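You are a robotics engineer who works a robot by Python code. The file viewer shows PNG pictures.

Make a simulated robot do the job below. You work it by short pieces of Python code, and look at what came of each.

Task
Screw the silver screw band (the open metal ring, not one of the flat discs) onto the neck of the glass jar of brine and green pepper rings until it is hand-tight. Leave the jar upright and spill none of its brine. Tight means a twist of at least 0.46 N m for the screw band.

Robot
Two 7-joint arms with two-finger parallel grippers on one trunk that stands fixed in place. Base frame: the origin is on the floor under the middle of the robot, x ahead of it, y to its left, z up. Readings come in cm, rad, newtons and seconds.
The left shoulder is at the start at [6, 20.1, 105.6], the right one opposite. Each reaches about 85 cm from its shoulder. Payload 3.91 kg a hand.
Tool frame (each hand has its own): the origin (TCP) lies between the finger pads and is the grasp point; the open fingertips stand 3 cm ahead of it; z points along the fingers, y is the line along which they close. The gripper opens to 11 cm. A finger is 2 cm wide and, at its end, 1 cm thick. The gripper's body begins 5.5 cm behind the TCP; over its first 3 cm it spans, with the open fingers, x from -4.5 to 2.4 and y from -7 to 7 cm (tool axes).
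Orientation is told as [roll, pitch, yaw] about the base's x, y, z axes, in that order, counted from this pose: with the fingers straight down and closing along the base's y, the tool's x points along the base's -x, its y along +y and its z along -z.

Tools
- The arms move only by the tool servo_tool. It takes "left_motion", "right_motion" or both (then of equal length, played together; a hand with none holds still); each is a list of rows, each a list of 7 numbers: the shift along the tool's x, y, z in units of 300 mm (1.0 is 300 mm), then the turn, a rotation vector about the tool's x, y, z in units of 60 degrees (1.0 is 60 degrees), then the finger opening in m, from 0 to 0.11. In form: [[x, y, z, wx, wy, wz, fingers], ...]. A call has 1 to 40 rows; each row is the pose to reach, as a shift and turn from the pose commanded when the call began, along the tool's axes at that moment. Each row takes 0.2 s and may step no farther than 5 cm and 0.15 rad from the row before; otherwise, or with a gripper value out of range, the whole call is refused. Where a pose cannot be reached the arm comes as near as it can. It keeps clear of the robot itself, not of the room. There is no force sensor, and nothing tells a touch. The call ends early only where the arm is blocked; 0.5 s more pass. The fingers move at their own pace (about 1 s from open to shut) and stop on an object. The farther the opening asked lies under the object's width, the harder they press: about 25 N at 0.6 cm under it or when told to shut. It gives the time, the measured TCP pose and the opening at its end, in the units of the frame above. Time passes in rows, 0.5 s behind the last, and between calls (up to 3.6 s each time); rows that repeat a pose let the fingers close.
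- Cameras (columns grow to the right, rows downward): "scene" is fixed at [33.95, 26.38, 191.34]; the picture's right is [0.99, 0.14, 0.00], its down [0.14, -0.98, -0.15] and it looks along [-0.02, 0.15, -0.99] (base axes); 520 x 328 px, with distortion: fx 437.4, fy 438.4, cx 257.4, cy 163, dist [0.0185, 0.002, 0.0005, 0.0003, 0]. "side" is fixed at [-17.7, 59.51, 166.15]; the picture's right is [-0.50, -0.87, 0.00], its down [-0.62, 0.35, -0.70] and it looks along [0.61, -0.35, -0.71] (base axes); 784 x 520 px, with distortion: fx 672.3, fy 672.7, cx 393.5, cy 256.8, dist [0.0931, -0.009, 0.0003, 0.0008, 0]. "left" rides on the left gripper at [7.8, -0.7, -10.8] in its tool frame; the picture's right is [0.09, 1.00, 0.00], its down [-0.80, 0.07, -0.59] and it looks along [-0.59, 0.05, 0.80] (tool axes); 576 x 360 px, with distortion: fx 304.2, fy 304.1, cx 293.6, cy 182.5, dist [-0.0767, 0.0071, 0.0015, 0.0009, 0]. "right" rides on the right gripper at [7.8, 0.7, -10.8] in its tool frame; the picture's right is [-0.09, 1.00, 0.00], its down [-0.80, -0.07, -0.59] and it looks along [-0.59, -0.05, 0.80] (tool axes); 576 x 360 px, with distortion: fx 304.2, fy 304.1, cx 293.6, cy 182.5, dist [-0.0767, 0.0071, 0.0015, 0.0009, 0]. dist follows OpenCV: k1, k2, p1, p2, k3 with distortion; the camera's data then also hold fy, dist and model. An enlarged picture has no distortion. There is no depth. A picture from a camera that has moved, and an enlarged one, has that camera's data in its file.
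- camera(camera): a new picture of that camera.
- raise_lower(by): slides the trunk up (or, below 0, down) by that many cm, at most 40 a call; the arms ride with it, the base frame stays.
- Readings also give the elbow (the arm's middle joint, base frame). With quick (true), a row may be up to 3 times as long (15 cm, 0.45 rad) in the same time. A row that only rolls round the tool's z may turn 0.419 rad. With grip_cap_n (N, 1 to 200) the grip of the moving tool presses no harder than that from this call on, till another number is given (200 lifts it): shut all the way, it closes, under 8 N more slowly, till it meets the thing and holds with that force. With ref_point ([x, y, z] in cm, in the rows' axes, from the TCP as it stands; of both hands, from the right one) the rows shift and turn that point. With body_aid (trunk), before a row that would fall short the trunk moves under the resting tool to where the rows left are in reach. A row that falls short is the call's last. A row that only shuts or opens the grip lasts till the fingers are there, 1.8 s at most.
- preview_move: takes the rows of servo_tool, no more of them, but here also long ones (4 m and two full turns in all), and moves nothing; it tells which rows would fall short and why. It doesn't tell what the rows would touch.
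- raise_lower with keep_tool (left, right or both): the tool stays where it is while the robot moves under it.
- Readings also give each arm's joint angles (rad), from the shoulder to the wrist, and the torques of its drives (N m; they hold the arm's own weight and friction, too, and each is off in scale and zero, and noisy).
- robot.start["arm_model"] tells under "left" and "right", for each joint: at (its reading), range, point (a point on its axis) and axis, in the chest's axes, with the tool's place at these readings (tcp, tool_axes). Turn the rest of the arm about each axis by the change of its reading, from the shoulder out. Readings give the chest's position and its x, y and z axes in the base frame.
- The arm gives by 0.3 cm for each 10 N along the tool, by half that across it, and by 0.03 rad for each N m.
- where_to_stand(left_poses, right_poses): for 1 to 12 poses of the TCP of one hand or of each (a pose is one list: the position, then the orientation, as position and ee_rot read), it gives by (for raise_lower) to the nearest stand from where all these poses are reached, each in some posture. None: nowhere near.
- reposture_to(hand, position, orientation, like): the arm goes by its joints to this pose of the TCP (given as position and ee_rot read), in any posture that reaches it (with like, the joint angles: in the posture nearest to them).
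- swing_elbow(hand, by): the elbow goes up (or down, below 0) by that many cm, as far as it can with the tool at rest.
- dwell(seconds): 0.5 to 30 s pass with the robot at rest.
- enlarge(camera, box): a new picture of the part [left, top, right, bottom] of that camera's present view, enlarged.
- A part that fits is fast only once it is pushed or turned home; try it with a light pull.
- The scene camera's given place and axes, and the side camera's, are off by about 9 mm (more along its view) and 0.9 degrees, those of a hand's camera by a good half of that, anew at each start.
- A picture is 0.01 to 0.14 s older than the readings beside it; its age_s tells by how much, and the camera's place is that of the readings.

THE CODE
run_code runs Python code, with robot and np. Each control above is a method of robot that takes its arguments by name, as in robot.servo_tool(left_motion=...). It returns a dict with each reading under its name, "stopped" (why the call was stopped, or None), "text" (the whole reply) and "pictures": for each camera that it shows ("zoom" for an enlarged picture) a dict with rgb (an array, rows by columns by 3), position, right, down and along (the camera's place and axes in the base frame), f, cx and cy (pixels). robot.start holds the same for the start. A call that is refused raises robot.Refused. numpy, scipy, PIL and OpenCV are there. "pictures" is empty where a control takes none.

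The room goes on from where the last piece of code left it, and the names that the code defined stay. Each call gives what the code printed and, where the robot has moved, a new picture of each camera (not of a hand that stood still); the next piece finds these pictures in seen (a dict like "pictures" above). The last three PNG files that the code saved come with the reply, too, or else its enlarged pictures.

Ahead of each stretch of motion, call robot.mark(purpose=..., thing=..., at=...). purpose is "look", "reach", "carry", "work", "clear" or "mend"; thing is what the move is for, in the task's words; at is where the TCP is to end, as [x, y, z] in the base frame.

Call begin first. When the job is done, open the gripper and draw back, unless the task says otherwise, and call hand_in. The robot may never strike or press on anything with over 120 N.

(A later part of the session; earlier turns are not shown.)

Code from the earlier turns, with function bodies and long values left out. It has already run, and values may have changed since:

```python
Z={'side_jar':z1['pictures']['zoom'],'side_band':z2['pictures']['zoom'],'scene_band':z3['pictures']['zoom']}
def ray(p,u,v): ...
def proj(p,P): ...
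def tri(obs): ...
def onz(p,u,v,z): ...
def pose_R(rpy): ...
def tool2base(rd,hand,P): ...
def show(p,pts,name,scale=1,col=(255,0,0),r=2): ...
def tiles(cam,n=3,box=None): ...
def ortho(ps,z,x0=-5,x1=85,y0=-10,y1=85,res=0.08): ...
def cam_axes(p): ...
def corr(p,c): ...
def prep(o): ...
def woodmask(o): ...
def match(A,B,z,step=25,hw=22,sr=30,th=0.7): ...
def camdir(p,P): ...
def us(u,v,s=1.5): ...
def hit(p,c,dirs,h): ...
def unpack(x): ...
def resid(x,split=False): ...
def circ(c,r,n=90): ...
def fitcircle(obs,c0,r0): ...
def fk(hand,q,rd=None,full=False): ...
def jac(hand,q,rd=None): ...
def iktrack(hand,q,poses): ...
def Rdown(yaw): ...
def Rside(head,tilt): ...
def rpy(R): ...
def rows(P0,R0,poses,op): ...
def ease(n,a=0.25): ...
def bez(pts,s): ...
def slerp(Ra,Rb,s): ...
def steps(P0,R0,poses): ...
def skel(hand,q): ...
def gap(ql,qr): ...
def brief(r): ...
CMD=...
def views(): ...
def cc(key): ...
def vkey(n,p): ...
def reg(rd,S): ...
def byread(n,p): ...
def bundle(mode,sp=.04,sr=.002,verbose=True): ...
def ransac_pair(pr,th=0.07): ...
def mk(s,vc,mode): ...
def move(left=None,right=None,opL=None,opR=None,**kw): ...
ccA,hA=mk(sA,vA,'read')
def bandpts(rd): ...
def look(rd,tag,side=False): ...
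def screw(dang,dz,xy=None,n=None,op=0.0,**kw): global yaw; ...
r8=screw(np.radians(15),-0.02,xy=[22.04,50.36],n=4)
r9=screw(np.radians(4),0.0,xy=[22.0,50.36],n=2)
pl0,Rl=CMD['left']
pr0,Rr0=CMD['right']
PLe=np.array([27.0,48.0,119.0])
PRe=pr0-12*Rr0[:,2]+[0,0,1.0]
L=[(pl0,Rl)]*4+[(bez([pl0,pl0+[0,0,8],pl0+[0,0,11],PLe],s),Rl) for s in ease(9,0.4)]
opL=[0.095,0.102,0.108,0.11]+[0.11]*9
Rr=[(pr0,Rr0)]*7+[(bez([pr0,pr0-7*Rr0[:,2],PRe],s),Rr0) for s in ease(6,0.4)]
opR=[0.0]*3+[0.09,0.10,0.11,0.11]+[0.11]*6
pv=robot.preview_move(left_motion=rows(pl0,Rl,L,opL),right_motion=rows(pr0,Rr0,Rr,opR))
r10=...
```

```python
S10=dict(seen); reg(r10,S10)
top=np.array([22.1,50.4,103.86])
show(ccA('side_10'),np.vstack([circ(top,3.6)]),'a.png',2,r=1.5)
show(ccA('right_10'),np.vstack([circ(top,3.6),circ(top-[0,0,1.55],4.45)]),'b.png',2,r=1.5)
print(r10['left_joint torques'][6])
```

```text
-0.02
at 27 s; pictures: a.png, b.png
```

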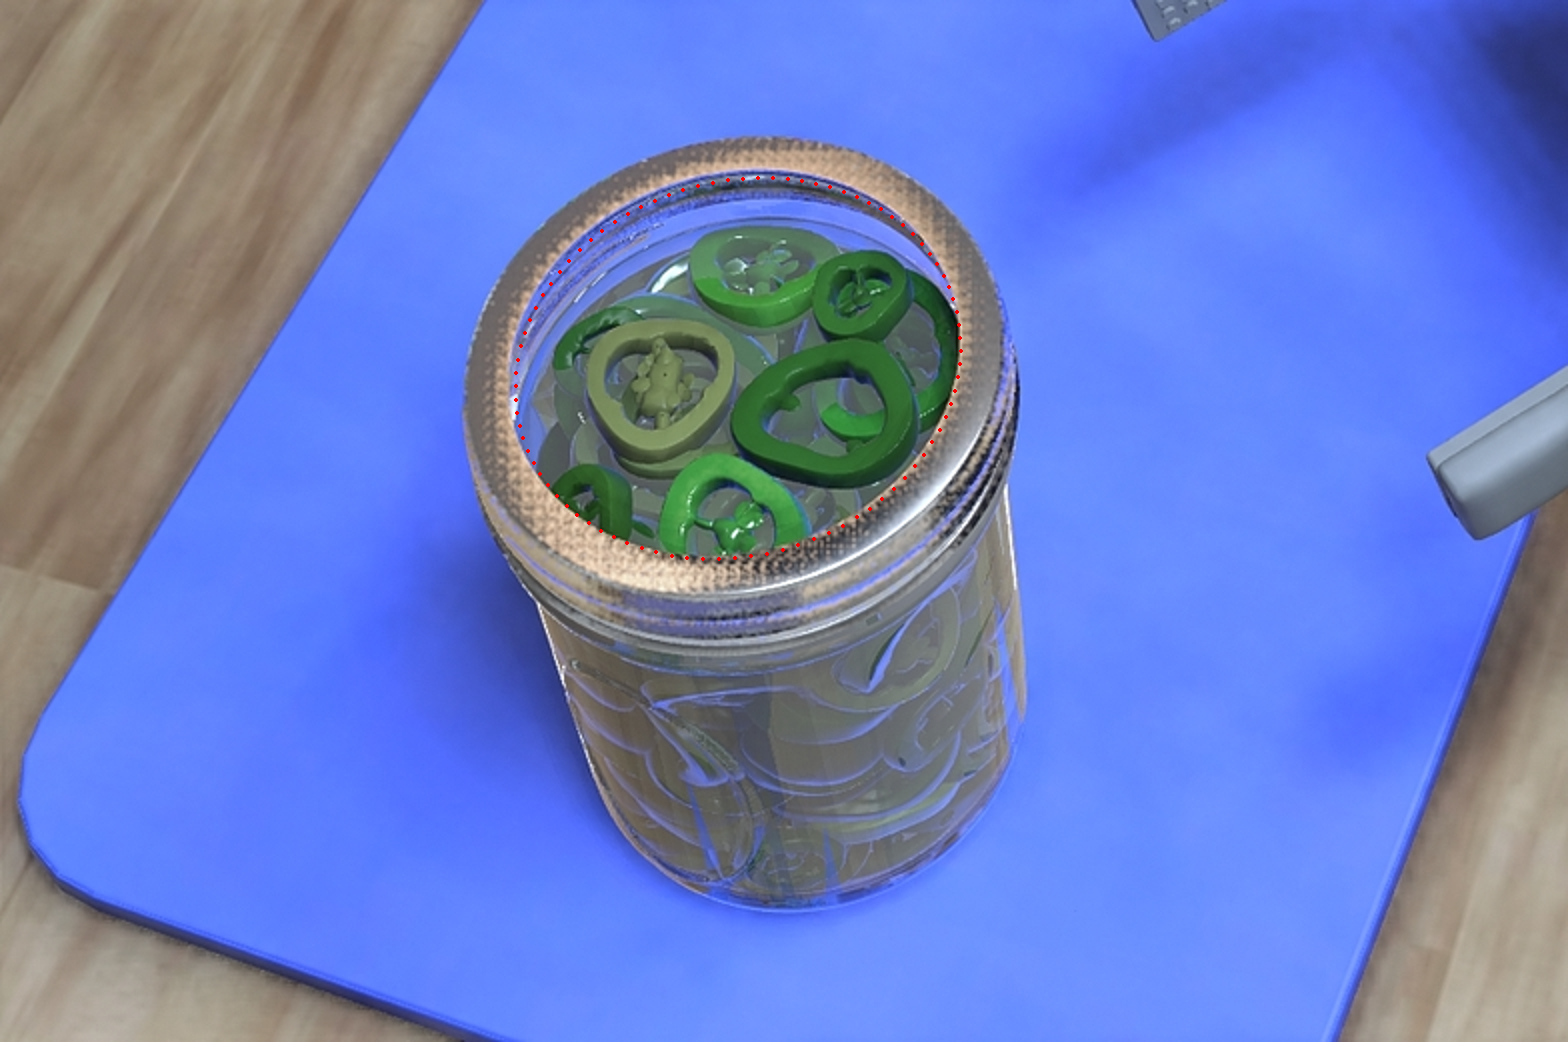

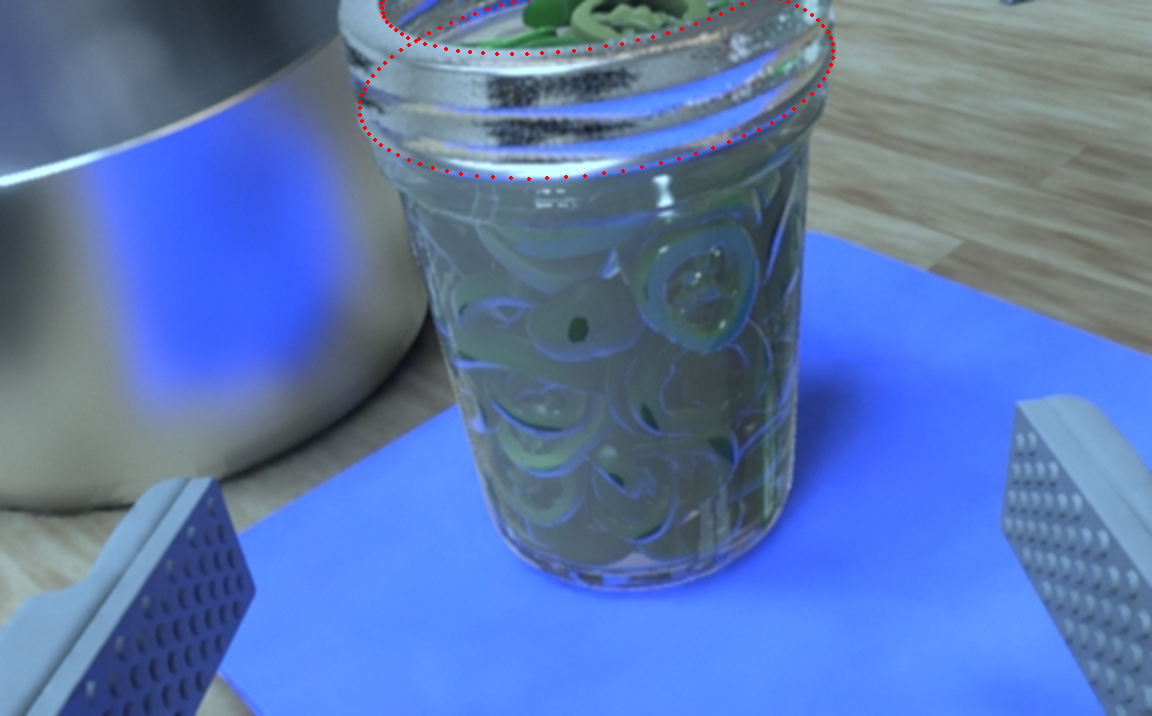

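Request:
hand_in()

```text
Handed in.
```

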